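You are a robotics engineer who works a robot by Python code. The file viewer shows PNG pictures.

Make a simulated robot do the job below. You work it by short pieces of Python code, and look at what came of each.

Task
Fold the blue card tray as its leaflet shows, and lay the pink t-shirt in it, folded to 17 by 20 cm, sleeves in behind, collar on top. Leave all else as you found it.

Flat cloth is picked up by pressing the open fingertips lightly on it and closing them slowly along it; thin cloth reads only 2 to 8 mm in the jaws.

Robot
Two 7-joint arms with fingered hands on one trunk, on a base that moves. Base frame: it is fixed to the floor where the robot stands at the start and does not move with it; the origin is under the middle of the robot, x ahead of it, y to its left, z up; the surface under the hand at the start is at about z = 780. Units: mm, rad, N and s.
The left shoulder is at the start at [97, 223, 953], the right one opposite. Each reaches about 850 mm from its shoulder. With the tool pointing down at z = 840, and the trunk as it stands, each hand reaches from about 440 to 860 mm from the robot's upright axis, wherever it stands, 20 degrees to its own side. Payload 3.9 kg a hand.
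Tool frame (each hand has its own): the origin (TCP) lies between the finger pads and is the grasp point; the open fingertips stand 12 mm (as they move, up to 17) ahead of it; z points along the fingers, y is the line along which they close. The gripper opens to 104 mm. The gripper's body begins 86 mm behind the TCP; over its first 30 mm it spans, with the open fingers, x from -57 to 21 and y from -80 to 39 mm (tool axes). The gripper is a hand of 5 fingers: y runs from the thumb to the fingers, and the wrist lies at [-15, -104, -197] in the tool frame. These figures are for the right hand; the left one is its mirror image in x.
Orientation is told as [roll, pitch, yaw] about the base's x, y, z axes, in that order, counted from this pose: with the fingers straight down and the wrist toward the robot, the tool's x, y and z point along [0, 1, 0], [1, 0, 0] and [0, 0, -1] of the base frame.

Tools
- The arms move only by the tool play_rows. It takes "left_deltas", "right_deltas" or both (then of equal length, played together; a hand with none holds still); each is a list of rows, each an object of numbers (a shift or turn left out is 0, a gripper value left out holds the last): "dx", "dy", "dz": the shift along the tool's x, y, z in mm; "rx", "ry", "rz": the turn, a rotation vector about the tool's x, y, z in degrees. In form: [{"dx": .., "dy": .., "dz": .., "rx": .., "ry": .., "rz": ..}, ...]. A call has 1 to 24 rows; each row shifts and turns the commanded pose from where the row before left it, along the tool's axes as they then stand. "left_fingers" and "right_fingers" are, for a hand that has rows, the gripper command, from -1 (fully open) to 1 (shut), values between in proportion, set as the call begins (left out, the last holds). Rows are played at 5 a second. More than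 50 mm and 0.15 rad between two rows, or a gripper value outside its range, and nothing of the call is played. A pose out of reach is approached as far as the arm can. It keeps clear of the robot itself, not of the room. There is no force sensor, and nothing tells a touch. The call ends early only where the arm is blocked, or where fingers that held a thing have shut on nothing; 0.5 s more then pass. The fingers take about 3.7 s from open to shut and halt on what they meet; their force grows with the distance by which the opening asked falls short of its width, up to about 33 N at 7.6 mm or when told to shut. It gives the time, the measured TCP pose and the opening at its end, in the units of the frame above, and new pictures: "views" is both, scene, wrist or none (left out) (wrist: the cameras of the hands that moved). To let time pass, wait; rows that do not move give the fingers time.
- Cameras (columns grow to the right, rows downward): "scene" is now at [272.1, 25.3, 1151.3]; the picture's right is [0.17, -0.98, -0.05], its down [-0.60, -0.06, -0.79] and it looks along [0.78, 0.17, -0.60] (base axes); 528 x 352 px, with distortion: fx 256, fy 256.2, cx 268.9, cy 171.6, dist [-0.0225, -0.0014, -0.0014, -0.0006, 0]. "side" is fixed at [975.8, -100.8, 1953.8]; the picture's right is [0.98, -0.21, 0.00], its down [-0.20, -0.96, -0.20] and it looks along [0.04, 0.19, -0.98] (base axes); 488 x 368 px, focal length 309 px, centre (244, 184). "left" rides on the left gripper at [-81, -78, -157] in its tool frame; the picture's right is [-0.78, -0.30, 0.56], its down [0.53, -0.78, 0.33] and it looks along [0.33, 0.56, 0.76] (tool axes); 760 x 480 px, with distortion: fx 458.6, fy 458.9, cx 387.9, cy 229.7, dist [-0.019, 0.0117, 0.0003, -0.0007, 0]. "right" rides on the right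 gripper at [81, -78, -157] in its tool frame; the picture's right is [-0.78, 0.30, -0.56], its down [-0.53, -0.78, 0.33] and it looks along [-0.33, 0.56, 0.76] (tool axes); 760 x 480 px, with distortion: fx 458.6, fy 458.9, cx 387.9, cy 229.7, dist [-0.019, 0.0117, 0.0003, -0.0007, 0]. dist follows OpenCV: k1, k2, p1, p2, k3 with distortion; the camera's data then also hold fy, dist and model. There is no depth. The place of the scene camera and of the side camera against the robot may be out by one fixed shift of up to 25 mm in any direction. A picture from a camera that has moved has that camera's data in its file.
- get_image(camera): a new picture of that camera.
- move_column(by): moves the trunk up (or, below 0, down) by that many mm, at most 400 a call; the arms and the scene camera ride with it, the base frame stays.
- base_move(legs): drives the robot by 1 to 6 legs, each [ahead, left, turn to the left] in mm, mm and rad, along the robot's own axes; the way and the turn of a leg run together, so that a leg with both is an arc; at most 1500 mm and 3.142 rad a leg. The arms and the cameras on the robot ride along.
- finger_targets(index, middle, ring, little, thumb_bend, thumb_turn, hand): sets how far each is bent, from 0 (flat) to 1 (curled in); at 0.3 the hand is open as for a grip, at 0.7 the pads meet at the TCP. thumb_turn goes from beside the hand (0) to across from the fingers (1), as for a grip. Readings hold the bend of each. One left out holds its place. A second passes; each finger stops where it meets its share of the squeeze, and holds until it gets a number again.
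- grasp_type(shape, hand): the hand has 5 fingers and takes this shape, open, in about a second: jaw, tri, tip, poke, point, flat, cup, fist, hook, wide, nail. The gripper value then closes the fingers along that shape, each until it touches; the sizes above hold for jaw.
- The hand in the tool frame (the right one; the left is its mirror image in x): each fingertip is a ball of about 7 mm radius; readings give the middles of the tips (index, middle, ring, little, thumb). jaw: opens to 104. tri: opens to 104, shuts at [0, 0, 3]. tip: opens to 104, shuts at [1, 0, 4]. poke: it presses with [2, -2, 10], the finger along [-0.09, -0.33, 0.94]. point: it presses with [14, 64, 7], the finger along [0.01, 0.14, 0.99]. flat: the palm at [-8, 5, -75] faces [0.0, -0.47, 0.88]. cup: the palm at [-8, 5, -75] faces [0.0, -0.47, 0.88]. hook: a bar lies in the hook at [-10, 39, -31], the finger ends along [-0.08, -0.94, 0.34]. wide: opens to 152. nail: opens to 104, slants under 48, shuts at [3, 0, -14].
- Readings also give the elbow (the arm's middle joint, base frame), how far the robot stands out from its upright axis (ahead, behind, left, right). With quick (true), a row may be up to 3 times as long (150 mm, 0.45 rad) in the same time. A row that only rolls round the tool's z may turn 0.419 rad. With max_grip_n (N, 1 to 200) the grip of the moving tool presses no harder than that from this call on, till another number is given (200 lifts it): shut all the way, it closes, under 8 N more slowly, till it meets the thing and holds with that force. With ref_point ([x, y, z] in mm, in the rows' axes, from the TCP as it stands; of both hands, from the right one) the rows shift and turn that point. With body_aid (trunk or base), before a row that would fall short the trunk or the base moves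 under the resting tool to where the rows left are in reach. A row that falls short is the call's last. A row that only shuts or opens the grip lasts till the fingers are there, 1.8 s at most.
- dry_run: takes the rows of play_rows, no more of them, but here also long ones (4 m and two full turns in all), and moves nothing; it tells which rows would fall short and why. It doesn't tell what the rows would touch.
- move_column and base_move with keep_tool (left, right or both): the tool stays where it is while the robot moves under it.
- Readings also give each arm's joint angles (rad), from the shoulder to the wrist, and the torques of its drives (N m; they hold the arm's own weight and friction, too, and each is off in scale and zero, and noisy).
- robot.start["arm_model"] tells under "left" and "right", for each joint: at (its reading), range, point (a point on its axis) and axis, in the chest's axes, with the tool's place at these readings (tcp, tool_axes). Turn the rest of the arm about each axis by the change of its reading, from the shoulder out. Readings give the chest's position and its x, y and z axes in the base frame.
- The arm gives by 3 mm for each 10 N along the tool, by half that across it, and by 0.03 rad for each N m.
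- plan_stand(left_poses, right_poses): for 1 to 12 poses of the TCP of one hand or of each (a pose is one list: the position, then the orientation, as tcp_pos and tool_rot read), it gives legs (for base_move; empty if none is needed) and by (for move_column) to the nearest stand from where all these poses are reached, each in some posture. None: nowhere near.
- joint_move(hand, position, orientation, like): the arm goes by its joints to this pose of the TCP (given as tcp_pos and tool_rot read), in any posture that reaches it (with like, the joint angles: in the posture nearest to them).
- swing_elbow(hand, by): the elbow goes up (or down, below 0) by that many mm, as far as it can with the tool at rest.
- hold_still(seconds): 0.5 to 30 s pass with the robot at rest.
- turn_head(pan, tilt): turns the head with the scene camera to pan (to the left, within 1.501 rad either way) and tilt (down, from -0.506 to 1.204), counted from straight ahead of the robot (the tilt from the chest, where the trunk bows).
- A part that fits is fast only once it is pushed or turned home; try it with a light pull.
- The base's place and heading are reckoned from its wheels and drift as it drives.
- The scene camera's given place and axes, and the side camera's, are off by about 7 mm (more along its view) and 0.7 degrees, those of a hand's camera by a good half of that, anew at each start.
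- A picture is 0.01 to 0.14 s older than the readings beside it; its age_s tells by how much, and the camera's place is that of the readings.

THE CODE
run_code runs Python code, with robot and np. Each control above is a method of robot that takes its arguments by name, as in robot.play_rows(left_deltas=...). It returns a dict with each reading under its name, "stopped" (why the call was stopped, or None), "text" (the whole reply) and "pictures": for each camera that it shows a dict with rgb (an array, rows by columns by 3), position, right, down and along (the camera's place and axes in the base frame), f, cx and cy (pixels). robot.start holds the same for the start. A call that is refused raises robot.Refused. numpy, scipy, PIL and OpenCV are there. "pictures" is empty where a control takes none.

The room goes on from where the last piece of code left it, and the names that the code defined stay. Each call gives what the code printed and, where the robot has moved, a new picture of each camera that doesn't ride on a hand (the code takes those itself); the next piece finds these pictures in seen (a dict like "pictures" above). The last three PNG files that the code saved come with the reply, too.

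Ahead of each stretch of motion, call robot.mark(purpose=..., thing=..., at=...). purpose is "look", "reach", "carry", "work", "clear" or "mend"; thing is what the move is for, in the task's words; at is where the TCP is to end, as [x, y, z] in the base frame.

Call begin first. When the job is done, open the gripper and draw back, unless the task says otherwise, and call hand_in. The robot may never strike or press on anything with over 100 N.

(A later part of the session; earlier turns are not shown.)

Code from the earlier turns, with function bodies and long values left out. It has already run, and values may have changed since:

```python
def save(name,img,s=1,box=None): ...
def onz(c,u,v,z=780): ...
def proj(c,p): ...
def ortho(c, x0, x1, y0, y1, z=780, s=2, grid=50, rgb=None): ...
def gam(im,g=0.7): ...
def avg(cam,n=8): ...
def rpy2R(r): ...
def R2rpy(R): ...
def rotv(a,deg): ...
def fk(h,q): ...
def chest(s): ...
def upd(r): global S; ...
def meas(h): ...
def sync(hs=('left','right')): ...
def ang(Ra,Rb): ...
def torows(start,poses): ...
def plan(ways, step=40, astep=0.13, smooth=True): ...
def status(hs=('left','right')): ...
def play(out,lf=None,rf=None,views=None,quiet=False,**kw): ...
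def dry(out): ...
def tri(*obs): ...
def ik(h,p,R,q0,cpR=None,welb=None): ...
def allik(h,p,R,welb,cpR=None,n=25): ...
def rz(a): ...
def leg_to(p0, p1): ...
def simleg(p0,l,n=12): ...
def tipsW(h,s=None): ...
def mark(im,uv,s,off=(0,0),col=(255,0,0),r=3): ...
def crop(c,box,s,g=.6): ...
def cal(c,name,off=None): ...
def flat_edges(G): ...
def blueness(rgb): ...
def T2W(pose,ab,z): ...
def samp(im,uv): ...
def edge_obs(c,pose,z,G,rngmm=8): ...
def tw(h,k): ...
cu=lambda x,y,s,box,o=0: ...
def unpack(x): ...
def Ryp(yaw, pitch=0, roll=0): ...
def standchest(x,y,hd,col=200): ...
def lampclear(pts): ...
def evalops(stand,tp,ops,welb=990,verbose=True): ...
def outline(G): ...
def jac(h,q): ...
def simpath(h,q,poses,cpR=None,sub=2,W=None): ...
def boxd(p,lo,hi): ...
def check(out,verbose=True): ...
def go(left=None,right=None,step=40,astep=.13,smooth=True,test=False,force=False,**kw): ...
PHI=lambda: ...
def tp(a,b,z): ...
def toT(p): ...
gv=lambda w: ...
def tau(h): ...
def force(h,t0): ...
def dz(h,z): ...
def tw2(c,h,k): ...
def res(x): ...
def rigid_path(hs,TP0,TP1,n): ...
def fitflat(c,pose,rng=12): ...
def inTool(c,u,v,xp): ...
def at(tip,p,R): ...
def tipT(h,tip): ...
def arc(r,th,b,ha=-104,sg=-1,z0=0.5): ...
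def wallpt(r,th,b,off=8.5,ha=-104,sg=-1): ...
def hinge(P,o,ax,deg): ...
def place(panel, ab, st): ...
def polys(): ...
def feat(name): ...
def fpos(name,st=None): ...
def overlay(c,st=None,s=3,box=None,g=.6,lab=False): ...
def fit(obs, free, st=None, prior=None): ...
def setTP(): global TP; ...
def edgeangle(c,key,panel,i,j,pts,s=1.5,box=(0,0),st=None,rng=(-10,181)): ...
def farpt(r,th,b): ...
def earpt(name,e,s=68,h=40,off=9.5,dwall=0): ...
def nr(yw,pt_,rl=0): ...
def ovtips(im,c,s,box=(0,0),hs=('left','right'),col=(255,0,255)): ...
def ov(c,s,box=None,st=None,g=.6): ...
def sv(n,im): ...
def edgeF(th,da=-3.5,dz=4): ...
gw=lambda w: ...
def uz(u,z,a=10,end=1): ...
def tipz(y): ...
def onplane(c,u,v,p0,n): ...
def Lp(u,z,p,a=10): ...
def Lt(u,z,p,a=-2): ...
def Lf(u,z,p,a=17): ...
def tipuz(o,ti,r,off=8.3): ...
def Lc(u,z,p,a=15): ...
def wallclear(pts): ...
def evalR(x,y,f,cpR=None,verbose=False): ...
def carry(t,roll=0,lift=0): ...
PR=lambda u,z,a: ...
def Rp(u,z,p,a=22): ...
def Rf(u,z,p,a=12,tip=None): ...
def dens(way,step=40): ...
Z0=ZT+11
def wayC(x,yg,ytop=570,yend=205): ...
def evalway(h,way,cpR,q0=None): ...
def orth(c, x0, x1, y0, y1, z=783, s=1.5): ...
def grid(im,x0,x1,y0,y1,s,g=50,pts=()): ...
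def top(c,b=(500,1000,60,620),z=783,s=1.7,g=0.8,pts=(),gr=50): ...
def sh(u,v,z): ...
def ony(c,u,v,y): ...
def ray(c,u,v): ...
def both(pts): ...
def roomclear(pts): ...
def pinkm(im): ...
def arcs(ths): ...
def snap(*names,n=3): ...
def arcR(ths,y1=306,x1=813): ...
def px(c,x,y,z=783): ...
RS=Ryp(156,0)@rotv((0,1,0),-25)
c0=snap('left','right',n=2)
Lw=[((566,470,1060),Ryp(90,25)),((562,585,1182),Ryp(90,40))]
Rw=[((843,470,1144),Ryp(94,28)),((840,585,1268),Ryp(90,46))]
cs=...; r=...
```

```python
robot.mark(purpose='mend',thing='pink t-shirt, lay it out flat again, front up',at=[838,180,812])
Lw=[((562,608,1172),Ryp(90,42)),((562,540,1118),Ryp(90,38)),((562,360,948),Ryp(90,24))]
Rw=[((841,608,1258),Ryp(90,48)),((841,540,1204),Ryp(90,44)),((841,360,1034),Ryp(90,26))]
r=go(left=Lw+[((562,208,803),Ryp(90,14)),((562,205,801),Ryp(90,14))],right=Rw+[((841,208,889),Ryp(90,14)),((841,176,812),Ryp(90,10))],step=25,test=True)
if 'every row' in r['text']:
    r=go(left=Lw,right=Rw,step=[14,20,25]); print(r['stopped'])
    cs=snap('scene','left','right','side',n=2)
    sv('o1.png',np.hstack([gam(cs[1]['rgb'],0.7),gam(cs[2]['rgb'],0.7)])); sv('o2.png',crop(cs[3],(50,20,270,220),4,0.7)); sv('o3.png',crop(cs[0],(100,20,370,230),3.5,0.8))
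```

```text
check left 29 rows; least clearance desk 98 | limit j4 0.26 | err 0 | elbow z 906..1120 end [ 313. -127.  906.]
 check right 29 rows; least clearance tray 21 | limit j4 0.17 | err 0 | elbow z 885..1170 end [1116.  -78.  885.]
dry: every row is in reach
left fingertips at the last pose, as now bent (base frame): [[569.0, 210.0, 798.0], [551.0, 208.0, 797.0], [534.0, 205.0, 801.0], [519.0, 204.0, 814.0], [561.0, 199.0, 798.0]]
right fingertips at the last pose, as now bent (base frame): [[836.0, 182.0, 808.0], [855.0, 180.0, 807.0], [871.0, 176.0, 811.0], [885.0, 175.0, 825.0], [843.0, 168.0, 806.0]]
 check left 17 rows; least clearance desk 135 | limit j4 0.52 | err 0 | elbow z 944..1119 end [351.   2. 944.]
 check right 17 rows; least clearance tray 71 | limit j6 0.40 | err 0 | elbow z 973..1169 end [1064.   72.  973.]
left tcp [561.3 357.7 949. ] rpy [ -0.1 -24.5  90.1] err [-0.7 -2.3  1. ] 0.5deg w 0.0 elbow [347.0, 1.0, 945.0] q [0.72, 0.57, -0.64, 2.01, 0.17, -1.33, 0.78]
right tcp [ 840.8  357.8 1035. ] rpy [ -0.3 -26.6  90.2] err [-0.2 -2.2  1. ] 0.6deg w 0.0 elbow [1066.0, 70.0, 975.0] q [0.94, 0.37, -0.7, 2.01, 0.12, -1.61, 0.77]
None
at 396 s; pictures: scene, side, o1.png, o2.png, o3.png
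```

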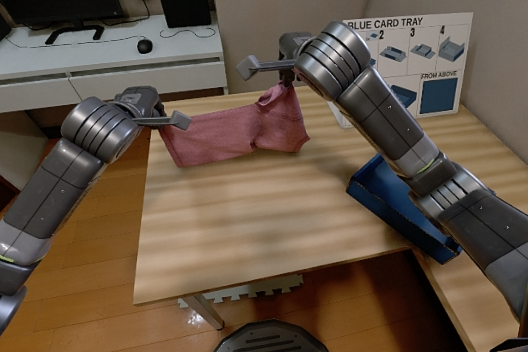

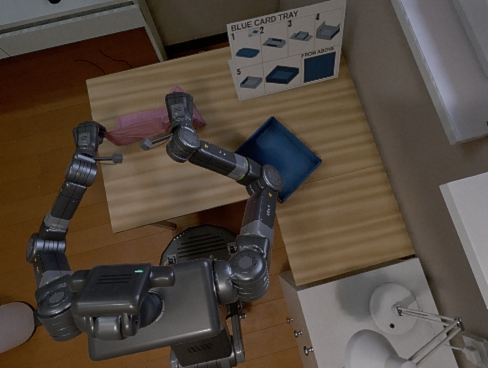

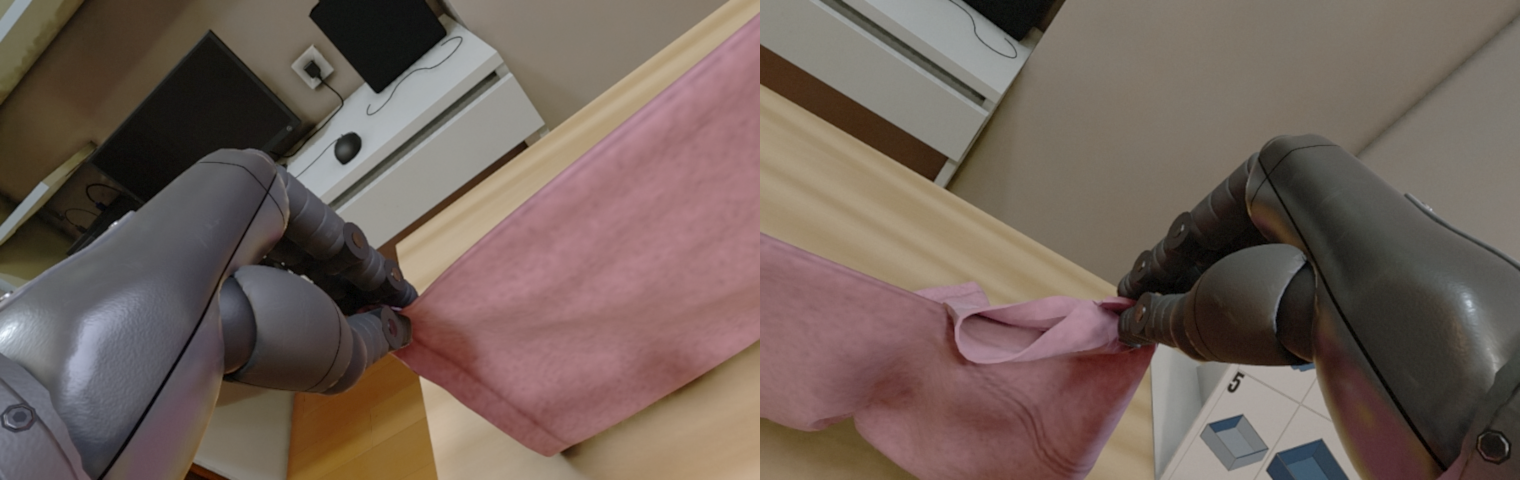

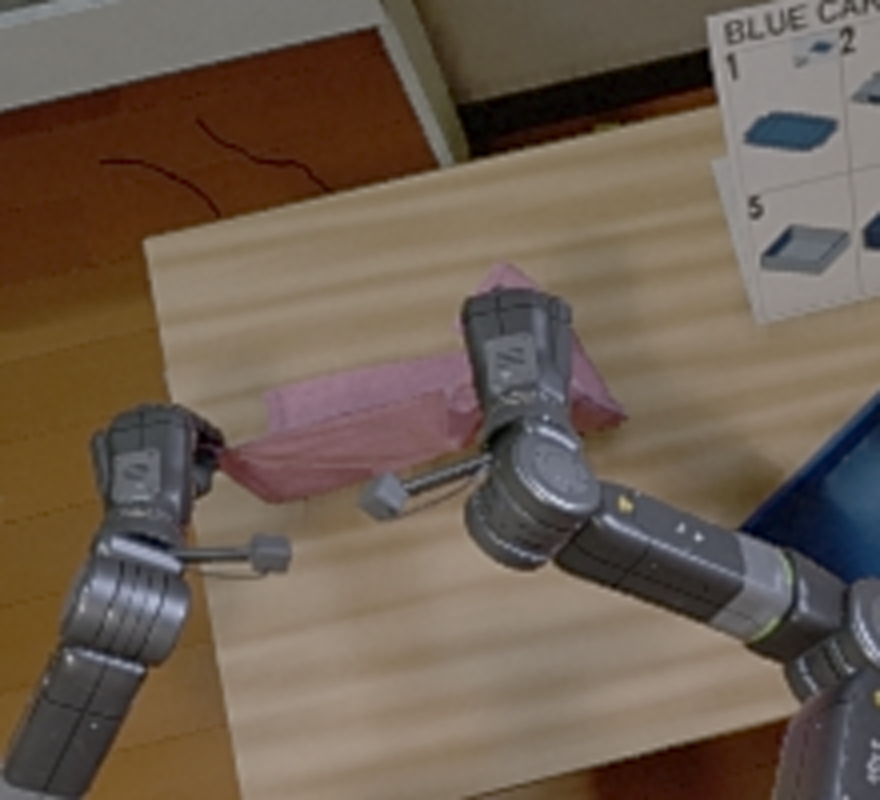

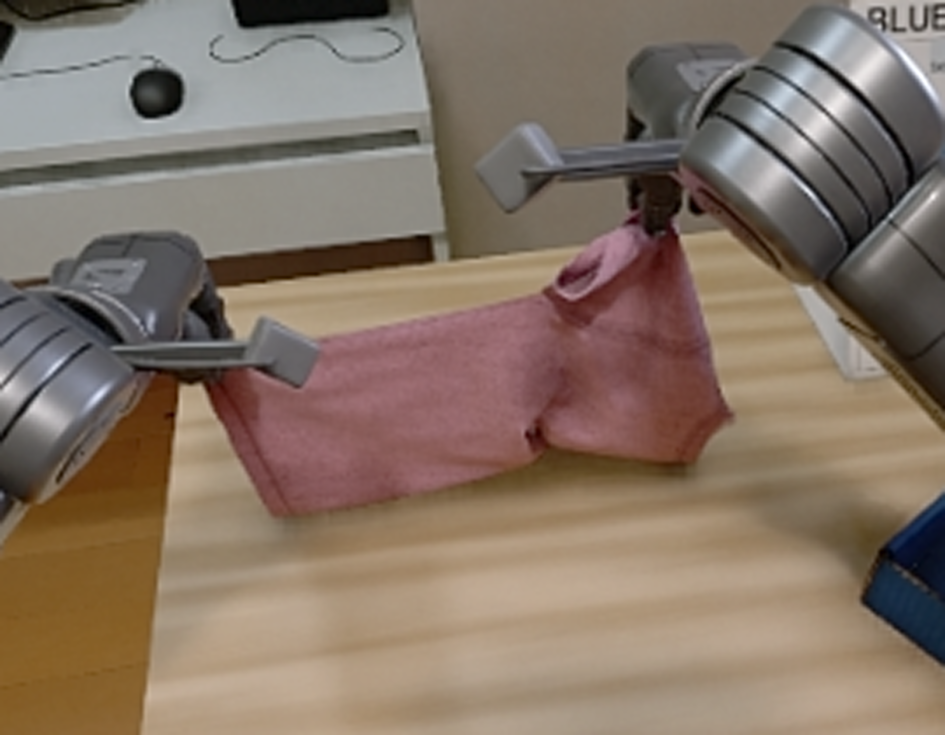

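```python
Lw=[((560,208,806),Ryp(90,12)),((560,202,800),Ryp(90,12))]
Rw=[((846,204,886),Ryp(90,12)),((846,172,815),Ryp(90,6))]
r=go(left=Lw,right=Rw,step=[24,18]); print(r['stopped'])
cs=snap('scene','left','right','side',n=3)
sv('o1.png',np.hstack([gam(cs[1]['rgb'],0.7),gam(cs[2]['rgb'],0.7)])); sv('o2.png',top(cs[3])); sv('o3.png',top(cs[0]))
```

```text
check left 14 rows; least clearance desk 101 | limit j4 0.26 | err 0 | elbow z 911..936 end [ 310. -123.  911.]
 check right 14 rows; least clearance tray 22 | limit j4 0.17 | err 0 | elbow z 887..963 end [1115.  -73.  887.]
left tcp [559.6 200.9 800.5] rpy [ -0.1 -12.5  90. ] err [-0.4 -1.1  0.5] 0.5deg w 0.0 elbow [306.0, -121.0, 912.0] q [0.25, 0.73, -0.73, 2.26, -0.01, -1.31, 0.98]
right tcp [847.3 171.4 815.9] rpy [-0.3 -6.3 90.2] err [ 1.3 -0.6  0.9] 0.4deg w 0.0 elbow [1120.0, -70.0, 892.0] q [0.4, 0.56, -0.9, 2.31, -0.01, -1.64, 1.01]
None
at 400 s; pictures: scene, side, o1.png, o2.png, o3.png
```

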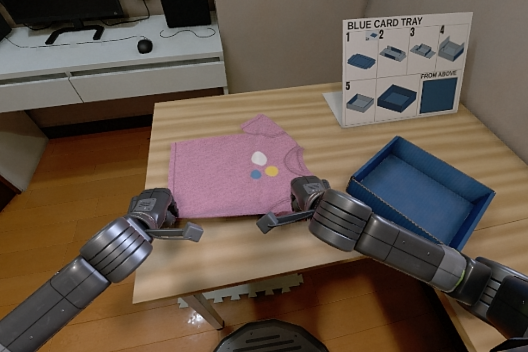

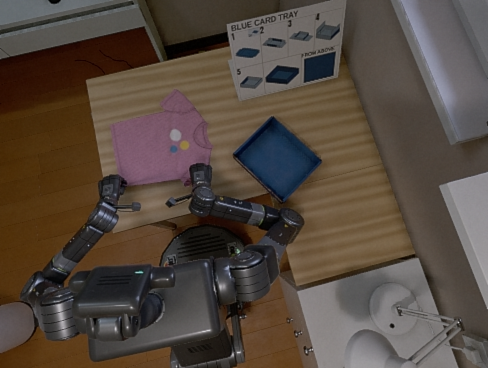

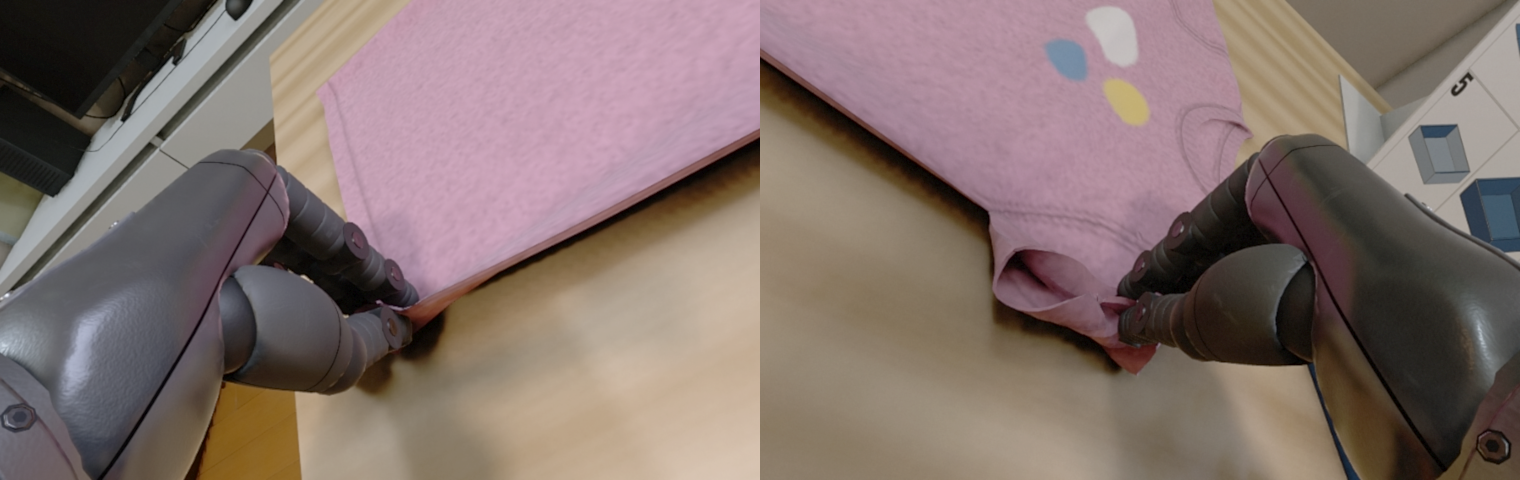

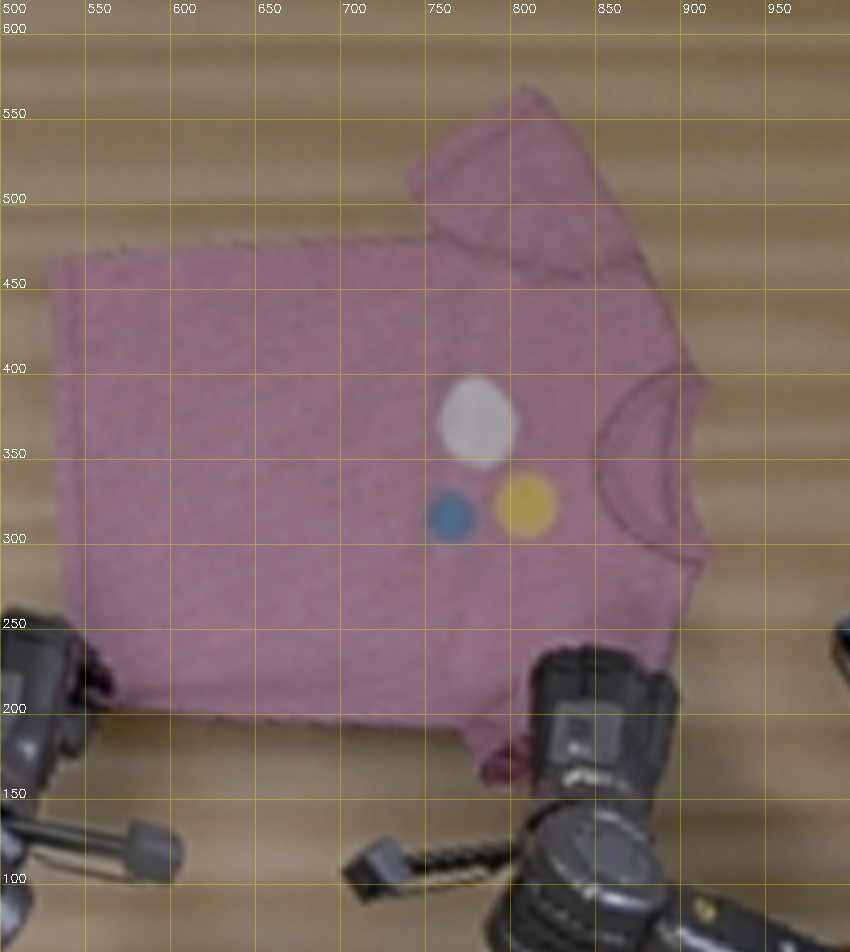

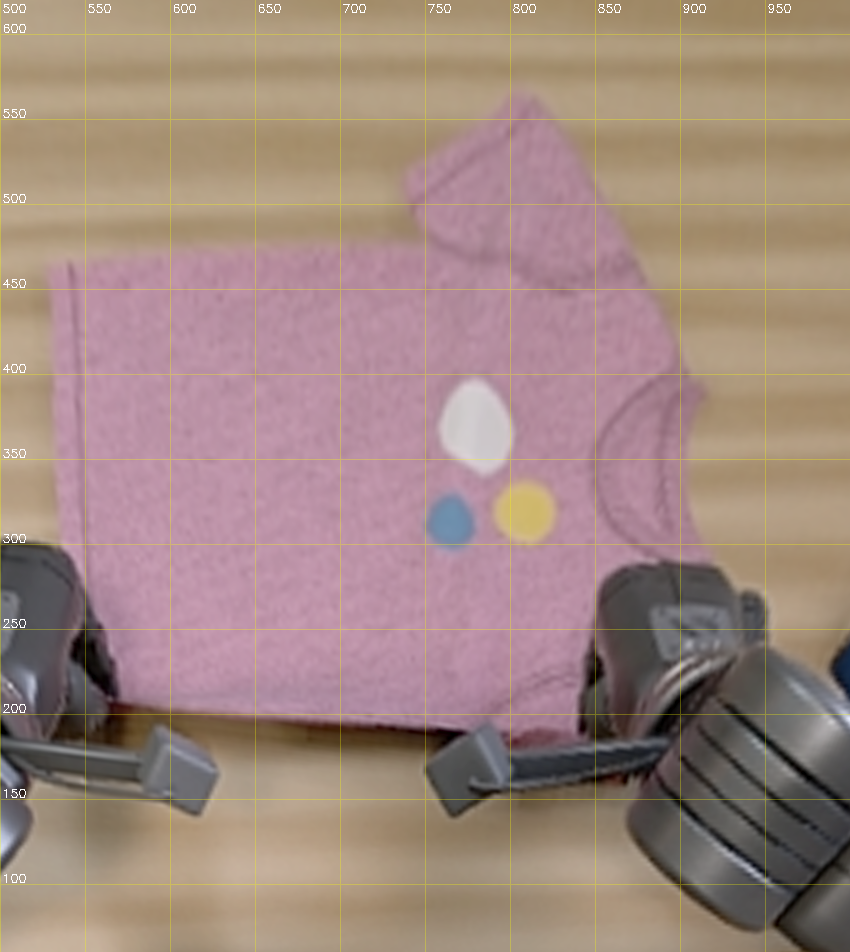

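```python
robot.mark(purpose='clear',thing='pink t-shirt',at=[846,175,865])
Lw=[((560,190,808),Ryp(90,10)),((558,192,850),Ryp(90,8))]
Rw=[((846,166,822),Ryp(90,4)),((846,178,866),Ryp(90,4))]
r=go(left=Lw,right=Rw,step=[3.5,20],lf=gv(46),rf=gv(46),smooth=False); print(r['stopped'])
robot.mark(purpose='reach',thing='pink t-shirt, far fold line at hem and shoulder',at=[859,433,790])
Rg=Ryp(93.5,0.6)
Lw=[((554,385,845),Rg),((554,408,806),Rg)]
Rw=[((857,405,850),Rg),((859,433,806),Rg)]
r=go(left=Lw,right=Rw,step=[40,15]); print(r['stopped'])
cs=snap('scene','left','right','side',n=3)
tl,tr=tipsW('left'),tipsW('right'); print(np.round(tl,1)[[0,1,4]],np.round(tr,1)[[0,1,4]])
sv('o1.png',np.hstack([top(cs[1],(500,700,320,520),z=786,s=2.8,pts=tl,gr=20),top(cs[2],(760,960,320,520),z=786,s=2.8,pts=tr,gr=20)])); sv('o3.png',top(cs[0]))
```

```text
check left 8 rows; least clearance desk 103 | limit j4 0.16 | err 0 | elbow z 913..923 end [306. -94. 923.]
 check right 8 rows; least clearance tray 23 | limit j4 0.17 | err 0 | elbow z 890..899 end [1103.  -34.  899.]
left tcp [557.6 191.3 850.1] rpy [-0.1 -8.4 90.1] err [-0.4 -0.7  0.1] 0.4deg w 47.0 elbow [306.0, -94.0, 920.0] q [0.36, 0.73, -0.66, 2.37, 0.18, -1.53, 0.92]
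right tcp [847.2 176.8 867.1] rpy [-0.4 -4.  90.3] err [ 1.2 -1.2  1.1] 0.5deg w 46.8 elbow [1103.0, -35.0, 899.0] q [0.52, 0.49, -0.81, 2.36, 0.14, -1.83, 0.95]
None
 check left 11 rows; least clearance desk 105 | limit j4 0.30 | err 0 | elbow z 922..953 end [403.  39. 948.]
 check right 11 rows; least clearance tray 22 | limit j6 0.27 | err 0 | elbow z 907..961 end [1032.   69.  957.]
left tcp [553.3 407.3 807.9] rpy [ 0.  -0.9 93.4] err [-0.7 -0.7  1.9] 0.3deg w 46.8 elbow [400.0, 38.0, 945.0] q [0.81, 0.39, -0.69, 1.41, 0.36, -1.27, 0.62]
right tcp [860.6 431.9 808.5] rpy [-0.6 -1.  93.4] err [ 1.6 -1.1  2.5] 0.7deg w 46.5 elbow [1034.0, 67.0, 954.0] q [0.89, 0.27, -0.73, 1.26, 0.36, -1.22, 0.55]
None
[[557.6 437.2 804.1]
 [540.2 436.5 805.6]
 [555.3 376.4 805.1]] [[852.9 460.8 805.1]
 [869.8 462.7 804.1]
 [862.1 401.5 804.7]]
at 406 s; pictures: scene, side, o1.png, o3.png
```

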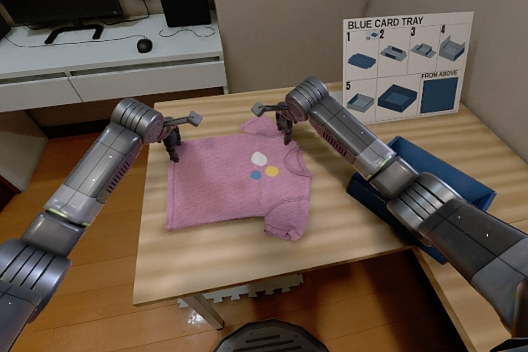

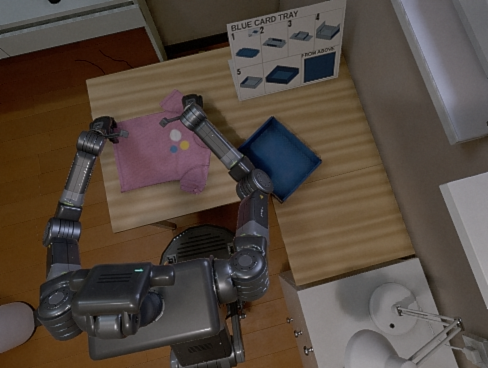

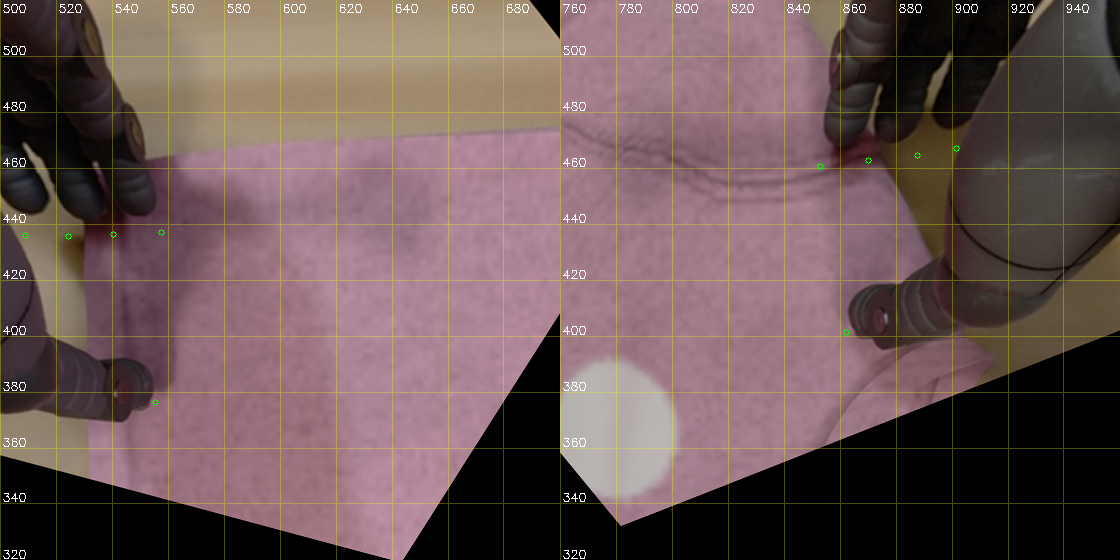

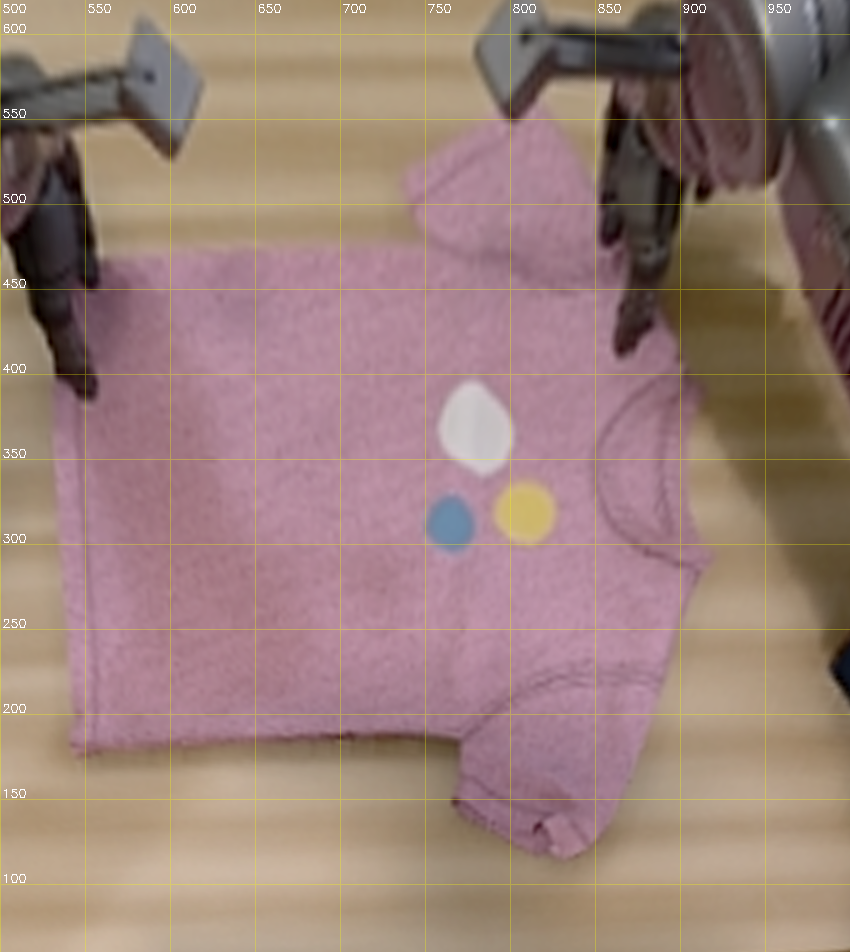

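```python
Lw=[((553,413,797),Rg),((553,413,789.7),Rg)]
Rw=[((858,433,797),Rg),((858,433,789.2),Rg)]
r=go(left=Lw,right=Rw,step=[10,4]); print(r['stopped'])
tl,tr=tipsW('left'),tipsW('right'); print(np.round(tl,1)[[0,1,4]],np.round(tr,1)[[0,1,4]])
eL=meas('left')[0][2]-789.7; eR=meas('right')[0][2]-789.2
if eL>2.5 and eR>2.5:
    r=robot.play_rows(left_deltas=[{}],right_deltas=[{}],left_fingers=1,right_fingers=1); upd(r); print(r['stopped'],r['time_s'])
    status()
cs=snap('scene','left','right','side',n=3)
sv('o1.png',np.hstack([crop(cs[1],(290,210,510,440),2.4),crop(cs[2],(270,210,490,440),2.4)]))
sv('o2.png',top(cs[0]))
```

```text
check left 4 rows; least clearance desk 96 | limit j6 0.76 | err 0 | elbow z 943..946 end [407.  39. 943.]
 check right 4 rows; least clearance tray 54 | limit j2 0.65 | err 0 | elbow z 950..953 end [1028.   66.  950.]
left tcp [552.6 412.4 793.4] rpy [ 0.  -0.9 93.4] err [-0.4 -0.6  3.7] 0.3deg w 47.0 elbow [405.0, 38.0, 943.0] q [0.81, 0.38, -0.69, 1.35, 0.35, -1.23, 0.62]
right tcp [859.5 432.4 793.7] rpy [-0.5 -1.  93.4] err [ 1.5 -0.6  4.5] 0.7deg w 46.8 elbow [1030.0, 65.0, 951.0] q [0.88, 0.26, -0.74, 1.22, 0.35, -1.18, 0.54]
None
[[556.9 442.3 789.6]
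 [539.5 441.6 791.1]
 [555.4 380.4 790.3]] [[851.8 461.3 790.3]
 [868.7 463.2 789.2]
 [861.  402.  789.9]]
None 409.8
left tcp [553.3 412.3 793.6] rpy [ 0.  -1.  93.4] err [ 0.3 -0.7  3.9] 0.4deg w 0.0 elbow [405.0, 39.0, 943.0] q [0.81, 0.38, -0.69, 1.35, 0.35, -1.23, 0.62]
right tcp [858.9 432.3 794.2] rpy [-0.5 -1.  93.4] err [ 0.9 -0.7  5. ] 0.7deg w 0.0 elbow [1030.0, 65.0, 951.0] q [0.88, 0.26, -0.74, 1.22, 0.35, -1.18, 0.54]
at 412 s; pictures: scene, side, o1.png, o2.png
```

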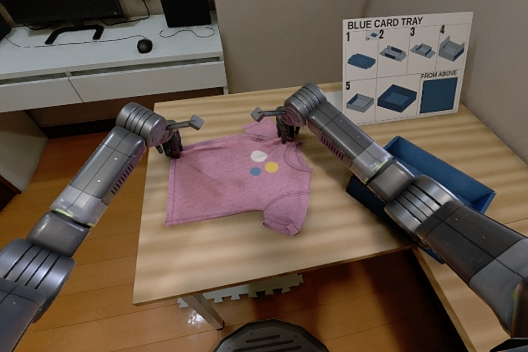

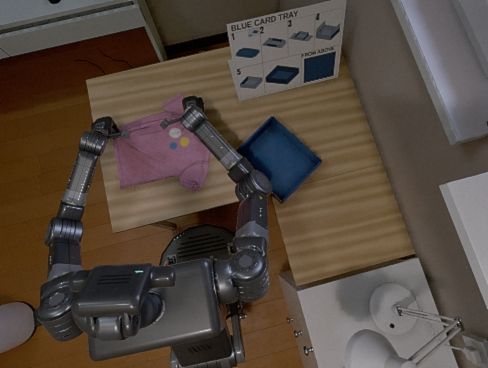

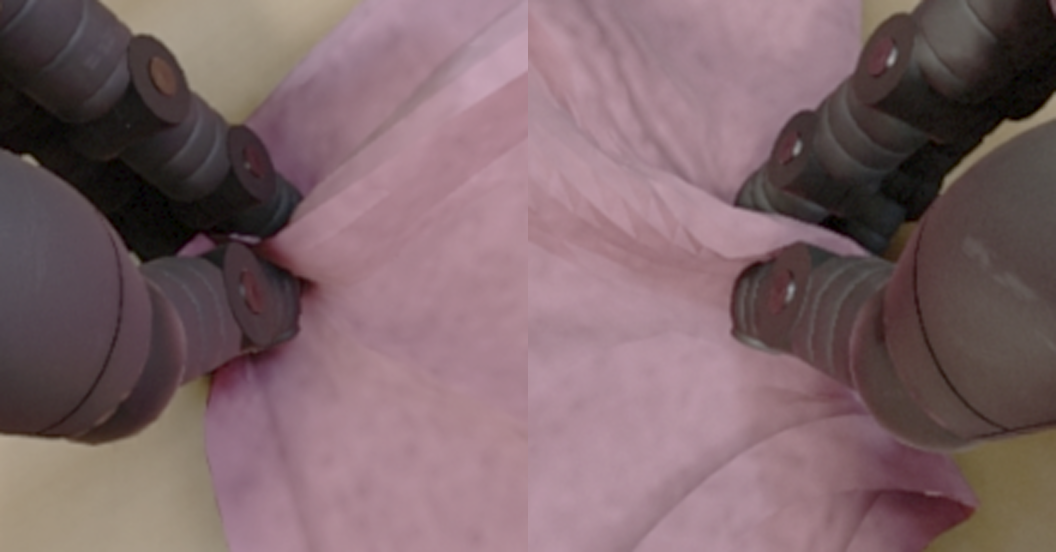

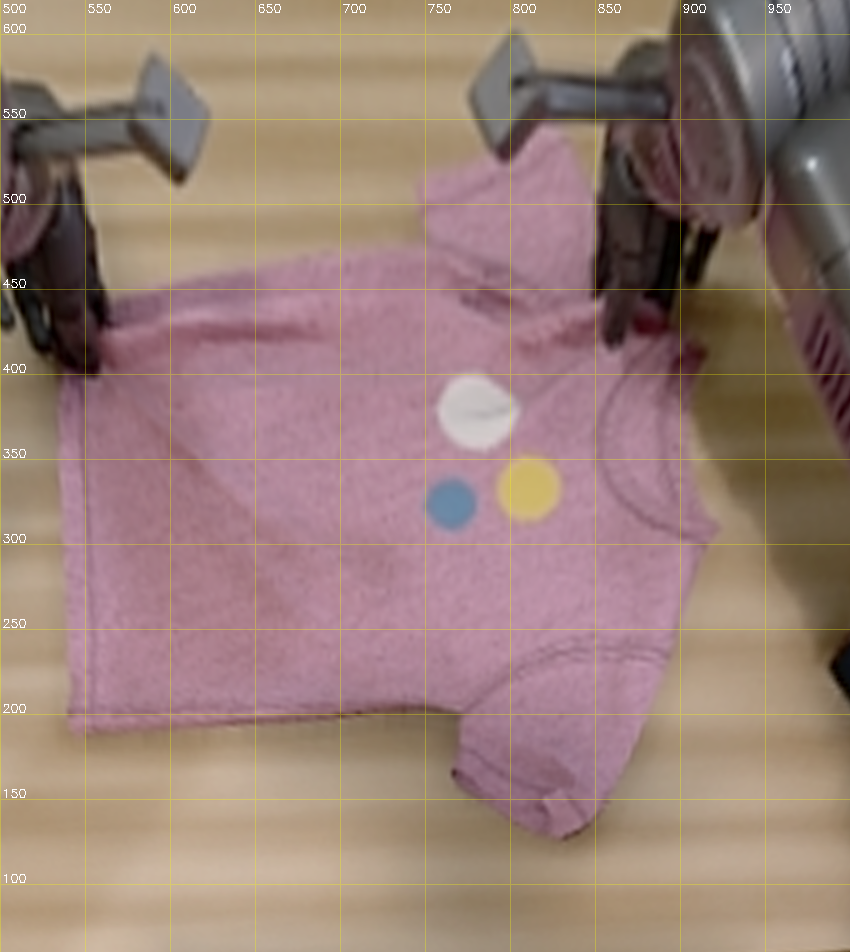

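```python
XL,XR=553,873
robot.mark(purpose='work',thing='pink t-shirt, turn face down with the first side folded in',at=[XR,590,1150])
Lw=[((553,414,Z0+15),Ryp(93.5,1)),((552,472,Z0+160),Ryp(92,11))]
Rw=[((862,434,Z0+15),Ryp(93.5,1)),((871,482,Z0+160),Ryp(92,11))]
r=go(left=Lw,right=Rw,step=[10,28]); print(r['stopped'])
cs=snap('scene','left','right',n=2)
sv('o1.png',np.hstack([gam(cs[1]['rgb'],0.7),gam(cs[2]['rgb'],0.7)])); sv('o3.png',crop(cs[0],(130,40,370,260),3.5,0.8))
```

```text
check left 8 rows; least clearance desk 100 | limit j6 0.71 | err 0 | elbow z 945..1006 end [ 412.   86. 1006.]
 check right 8 rows; least clearance tray 57 | limit j2 0.65 | err 0 | elbow z 952..1009 end [1034.  102. 1009.]
left tcp [551.8 470.5 954.6] rpy [  0.  -11.1  92.1] err [-0.2 -1.5  2.2] 0.1deg w 0.0 elbow [408.0, 86.0, 1004.0] q [1.06, 0.36, -0.64, 1.38, 0.38, -1.32, 0.55]
right tcp [871.1 480.6 955.4] rpy [ -0.3 -11.2  92.4] err [ 0.1 -1.4  3. ] 0.5deg w 0.0 elbow [1037.0, 102.0, 1009.0] q [1.09, 0.28, -0.67, 1.31, 0.37, -1.3, 0.52]
None
at 415 s; pictures: scene, side, o1.png, o3.png
```

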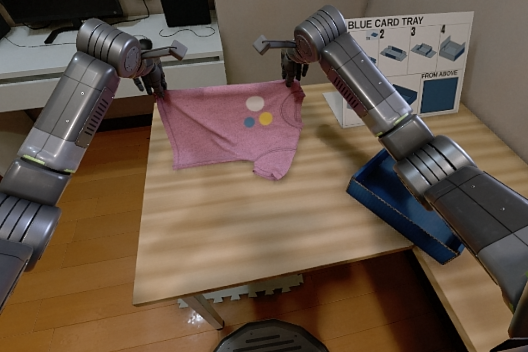

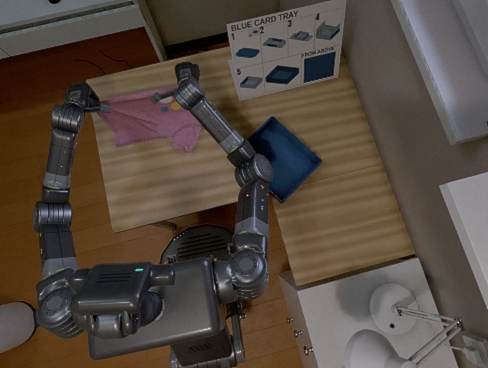

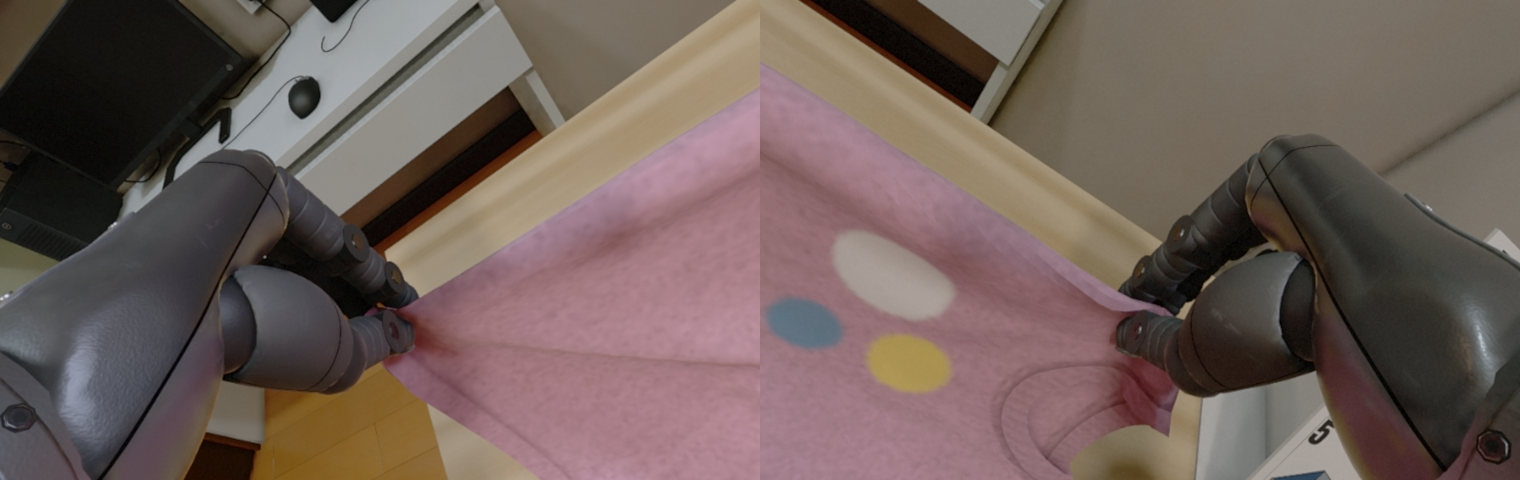

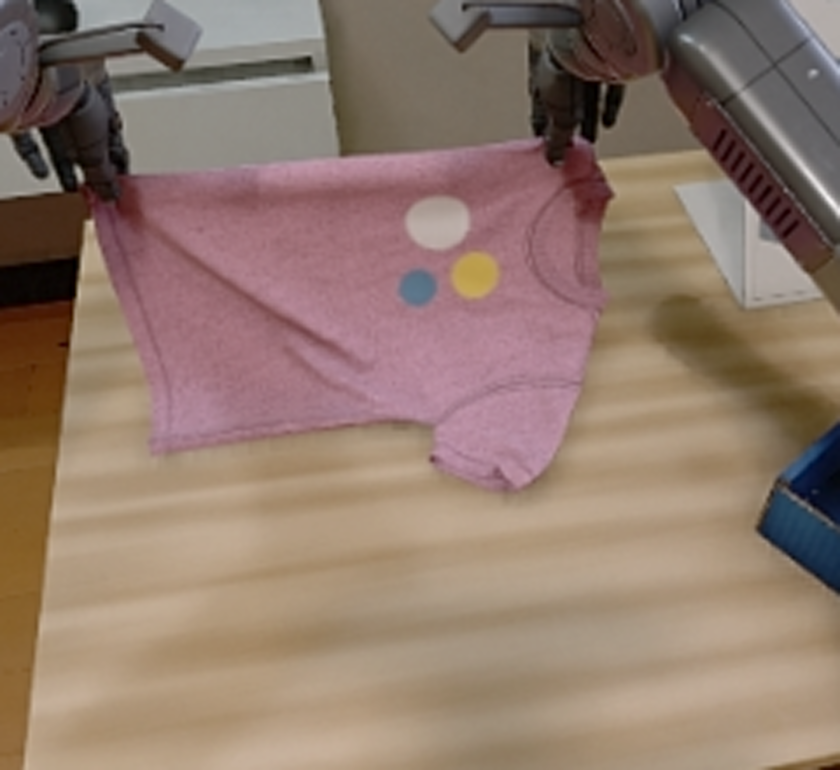

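```python
XL,XR=552,873
Lw=[((XL,600,Z0+355),Ryp(90,28))]; Rw=[((XR,600,Z0+355),Ryp(90,28))]
r=go(left=Lw,right=Rw,step=28,test=True)
if 'every row' in r['text']:
    r=go(left=Lw,right=Rw,step=28); print(r['stopped'])
    cs=snap('scene','left','right','side',n=3)
    sv('o1.png',np.hstack([gam(cs[1]['rgb'],0.7),gam(cs[2]['rgb'],0.7)])); sv('o2.png',crop(cs[3],(50,0,250,140),5,0.7)); sv('o3.png',crop(cs[0],(120,0,330,130),5,0.8))
```

```text
check left 9 rows; least clearance desk 171 | limit j2 0.54 | err 0 | elbow z 1017..1154 end [ 481.  142. 1154.]
 check right 9 rows; least clearance tray 118 | limit j2 0.46 | err 0 | elbow z 1021..1156 end [ 969.  148. 1156.]
dry: every row is in reach
left fingertips at the last pose, as now bent (base frame): [[559.0, 602.0, 1148.0], [540.0, 601.0, 1147.0], [525.0, 597.0, 1150.0], [509.0, 593.0, 1162.0], [551.0, 592.0, 1144.0]]
right fingertips at the last pose, as now bent (base frame): [[866.0, 602.0, 1148.0], [881.0, 602.0, 1147.0], [900.0, 598.0, 1150.0], [914.0, 594.0, 1162.0], [872.0, 589.0, 1141.0]]
 check left 9 rows; least clearance desk 171 | limit j2 0.54 | err 0 | elbow z 1017..1154 end [ 481.  142. 1154.]
 check right 9 rows; least clearance tray 118 | limit j2 0.46 | err 0 | elbow z 1021..1156 end [ 969.  148. 1156.]
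left tcp [ 551.5  597.1 1149.5] rpy [  0.1 -28.6  89.8] err [-0.5 -2.9  2.1] 0.6deg w 0.0 elbow [471.9, 141.0, 1146.0] q [1.54, 0.16, -0.61, 0.72, 0.4, -0.96, 0.3]
right tcp [ 872.1  598.  1150.4] rpy [ -0.5 -28.3  90.2] err [-0.9 -2.   3. ] 0.6deg w 0.0 elbow [974.0, 146.0, 1152.0] q [1.56, 0.08, -0.64, 0.69, 0.33, -0.97, 0.4]
None
at 419 s; pictures: scene, side, o1.png, o2.png, o3.png
```

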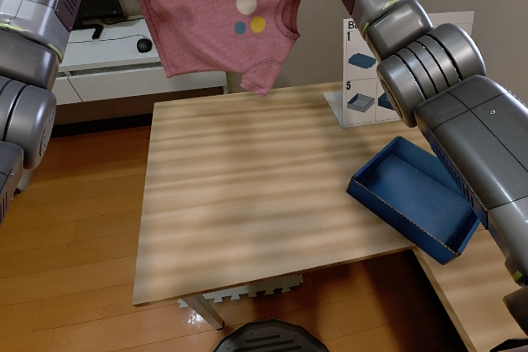

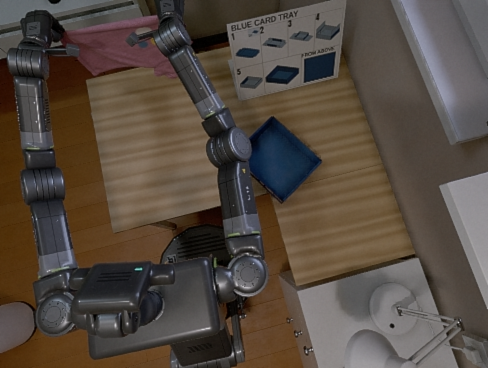

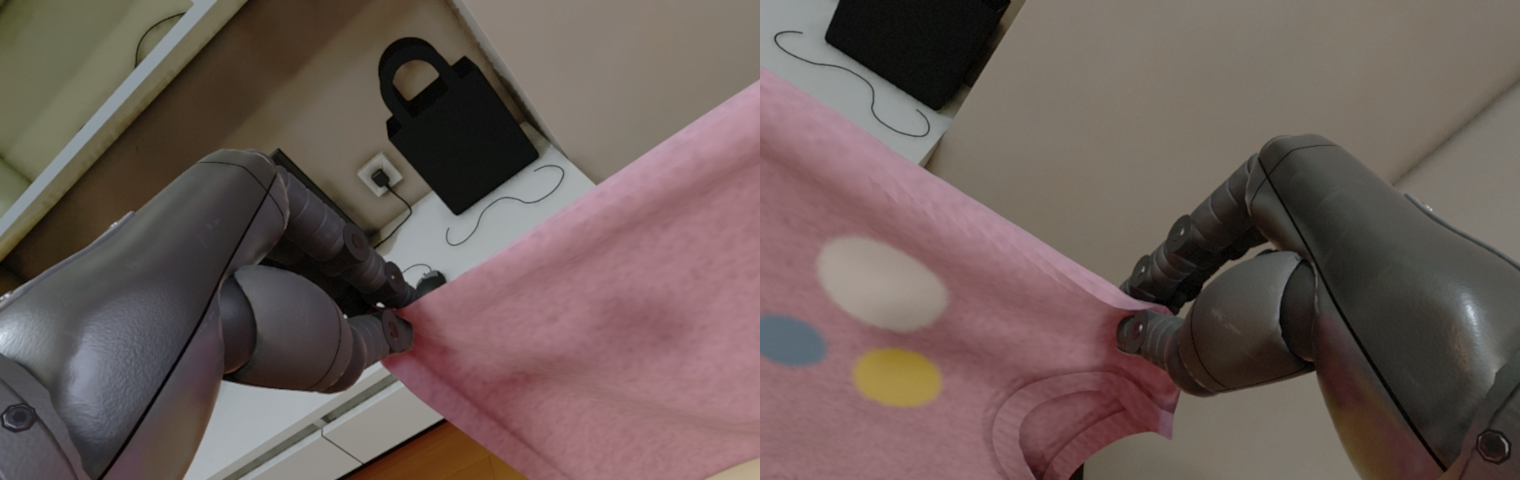

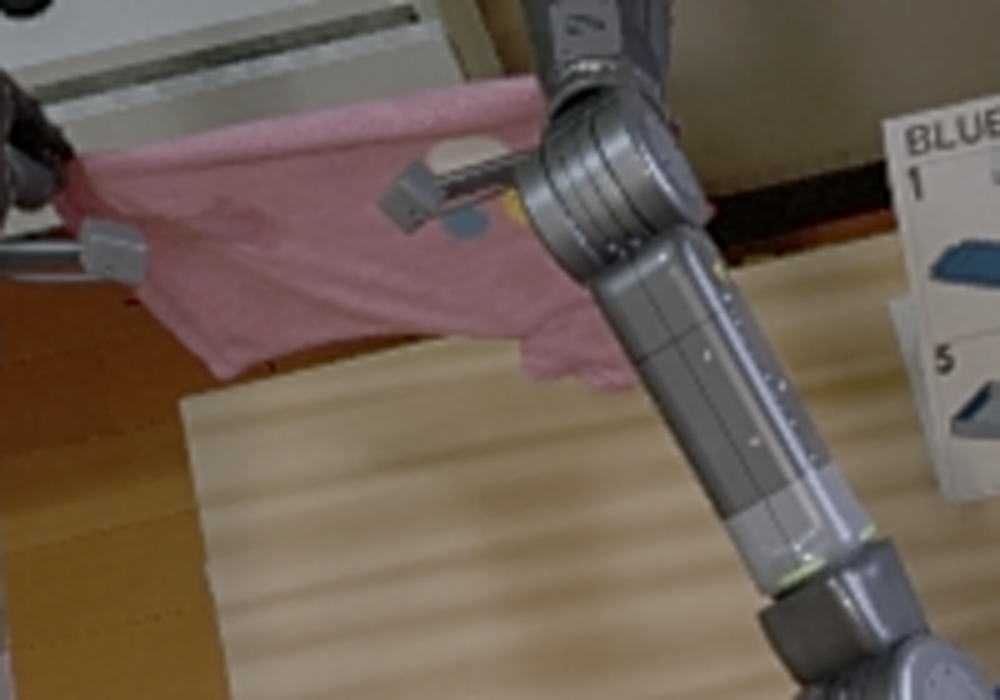

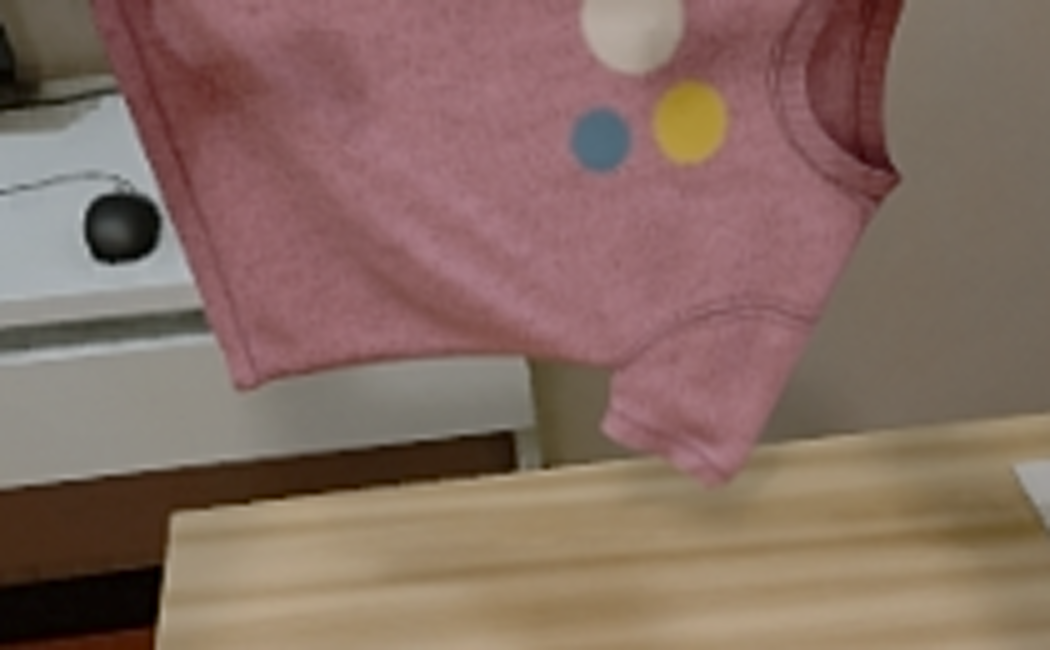

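```python
Lw,Rw=both([(588,1112,27),(528,1075,26),(268,832,22),(240,806,22),(222,801,22)])
r=go(left=Lw,right=Rw,step=[20,20,26,16,10],test=True)
if 'every row' in r['text']:
    r=go(left=Lw,right=Rw,step=[20,20,26,16,10]); print(r['stopped'])
    cs=snap('scene','left','right','side',n=3)
    sv('o1.png',np.hstack([gam(cs[1]['rgb'],0.7),gam(cs[2]['rgb'],0.7)])); sv('o2.png',top(cs[3],(500,1000,140,580))); sv('o3.png',top(cs[0],(500,1000,140,580)))
```

```text
check left 25 rows; least clearance desk 82 | limit j4 0.29 | err 0 | elbow z 901..1134 end [ 313. -148.  901.]
 check right 25 rows; least clearance tray 20 | limit j4 0.31 | err 0 | elbow z 885..1136 end [1137. -111.  885.]
dry: every row is in reach
left fingertips at the last pose, as now bent (base frame): [[558.0, 226.0, 798.0], [539.0, 225.0, 798.0], [524.0, 221.0, 801.0], [508.0, 219.0, 813.0], [550.0, 215.0, 795.0]]
right fingertips at the last pose, as now bent (base frame): [[869.0, 225.0, 799.0], [884.0, 226.0, 799.0], [903.0, 221.0, 801.0], [917.0, 218.0, 814.0], [875.0, 212.0, 795.0]]
 check left 25 rows; least clearance desk 82 | limit j4 0.29 | err 0 | elbow z 901..1134 end [ 313. -148.  901.]
 check right 25 rows; least clearance tray 20 | limit j4 0.31 | err 0 | elbow z 885..1136 end [1137. -111.  885.]
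left tcp [551.4 219.8 802.9] rpy [  0.1 -22.6  89.8] err [-0.6 -2.2  1.9] 0.6deg w 0.0 elbow [309.0, -148.0, 904.0] q [0.14, 0.72, -0.67, 2.23, -0.23, -1.13, 1.02]
right tcp [874.6 220.9 802.1] rpy [ -0.1 -22.3  90.3] err [ 1.6 -1.1  1.1] 0.4deg w 0.0 elbow [1140.0, -112.0, 890.0] q [0.25, 0.62, -0.83, 2.2, -0.3, -1.26, 1.06]
None
at 427 s; pictures: scene, side, o1.png, o2.png, o3.png
```

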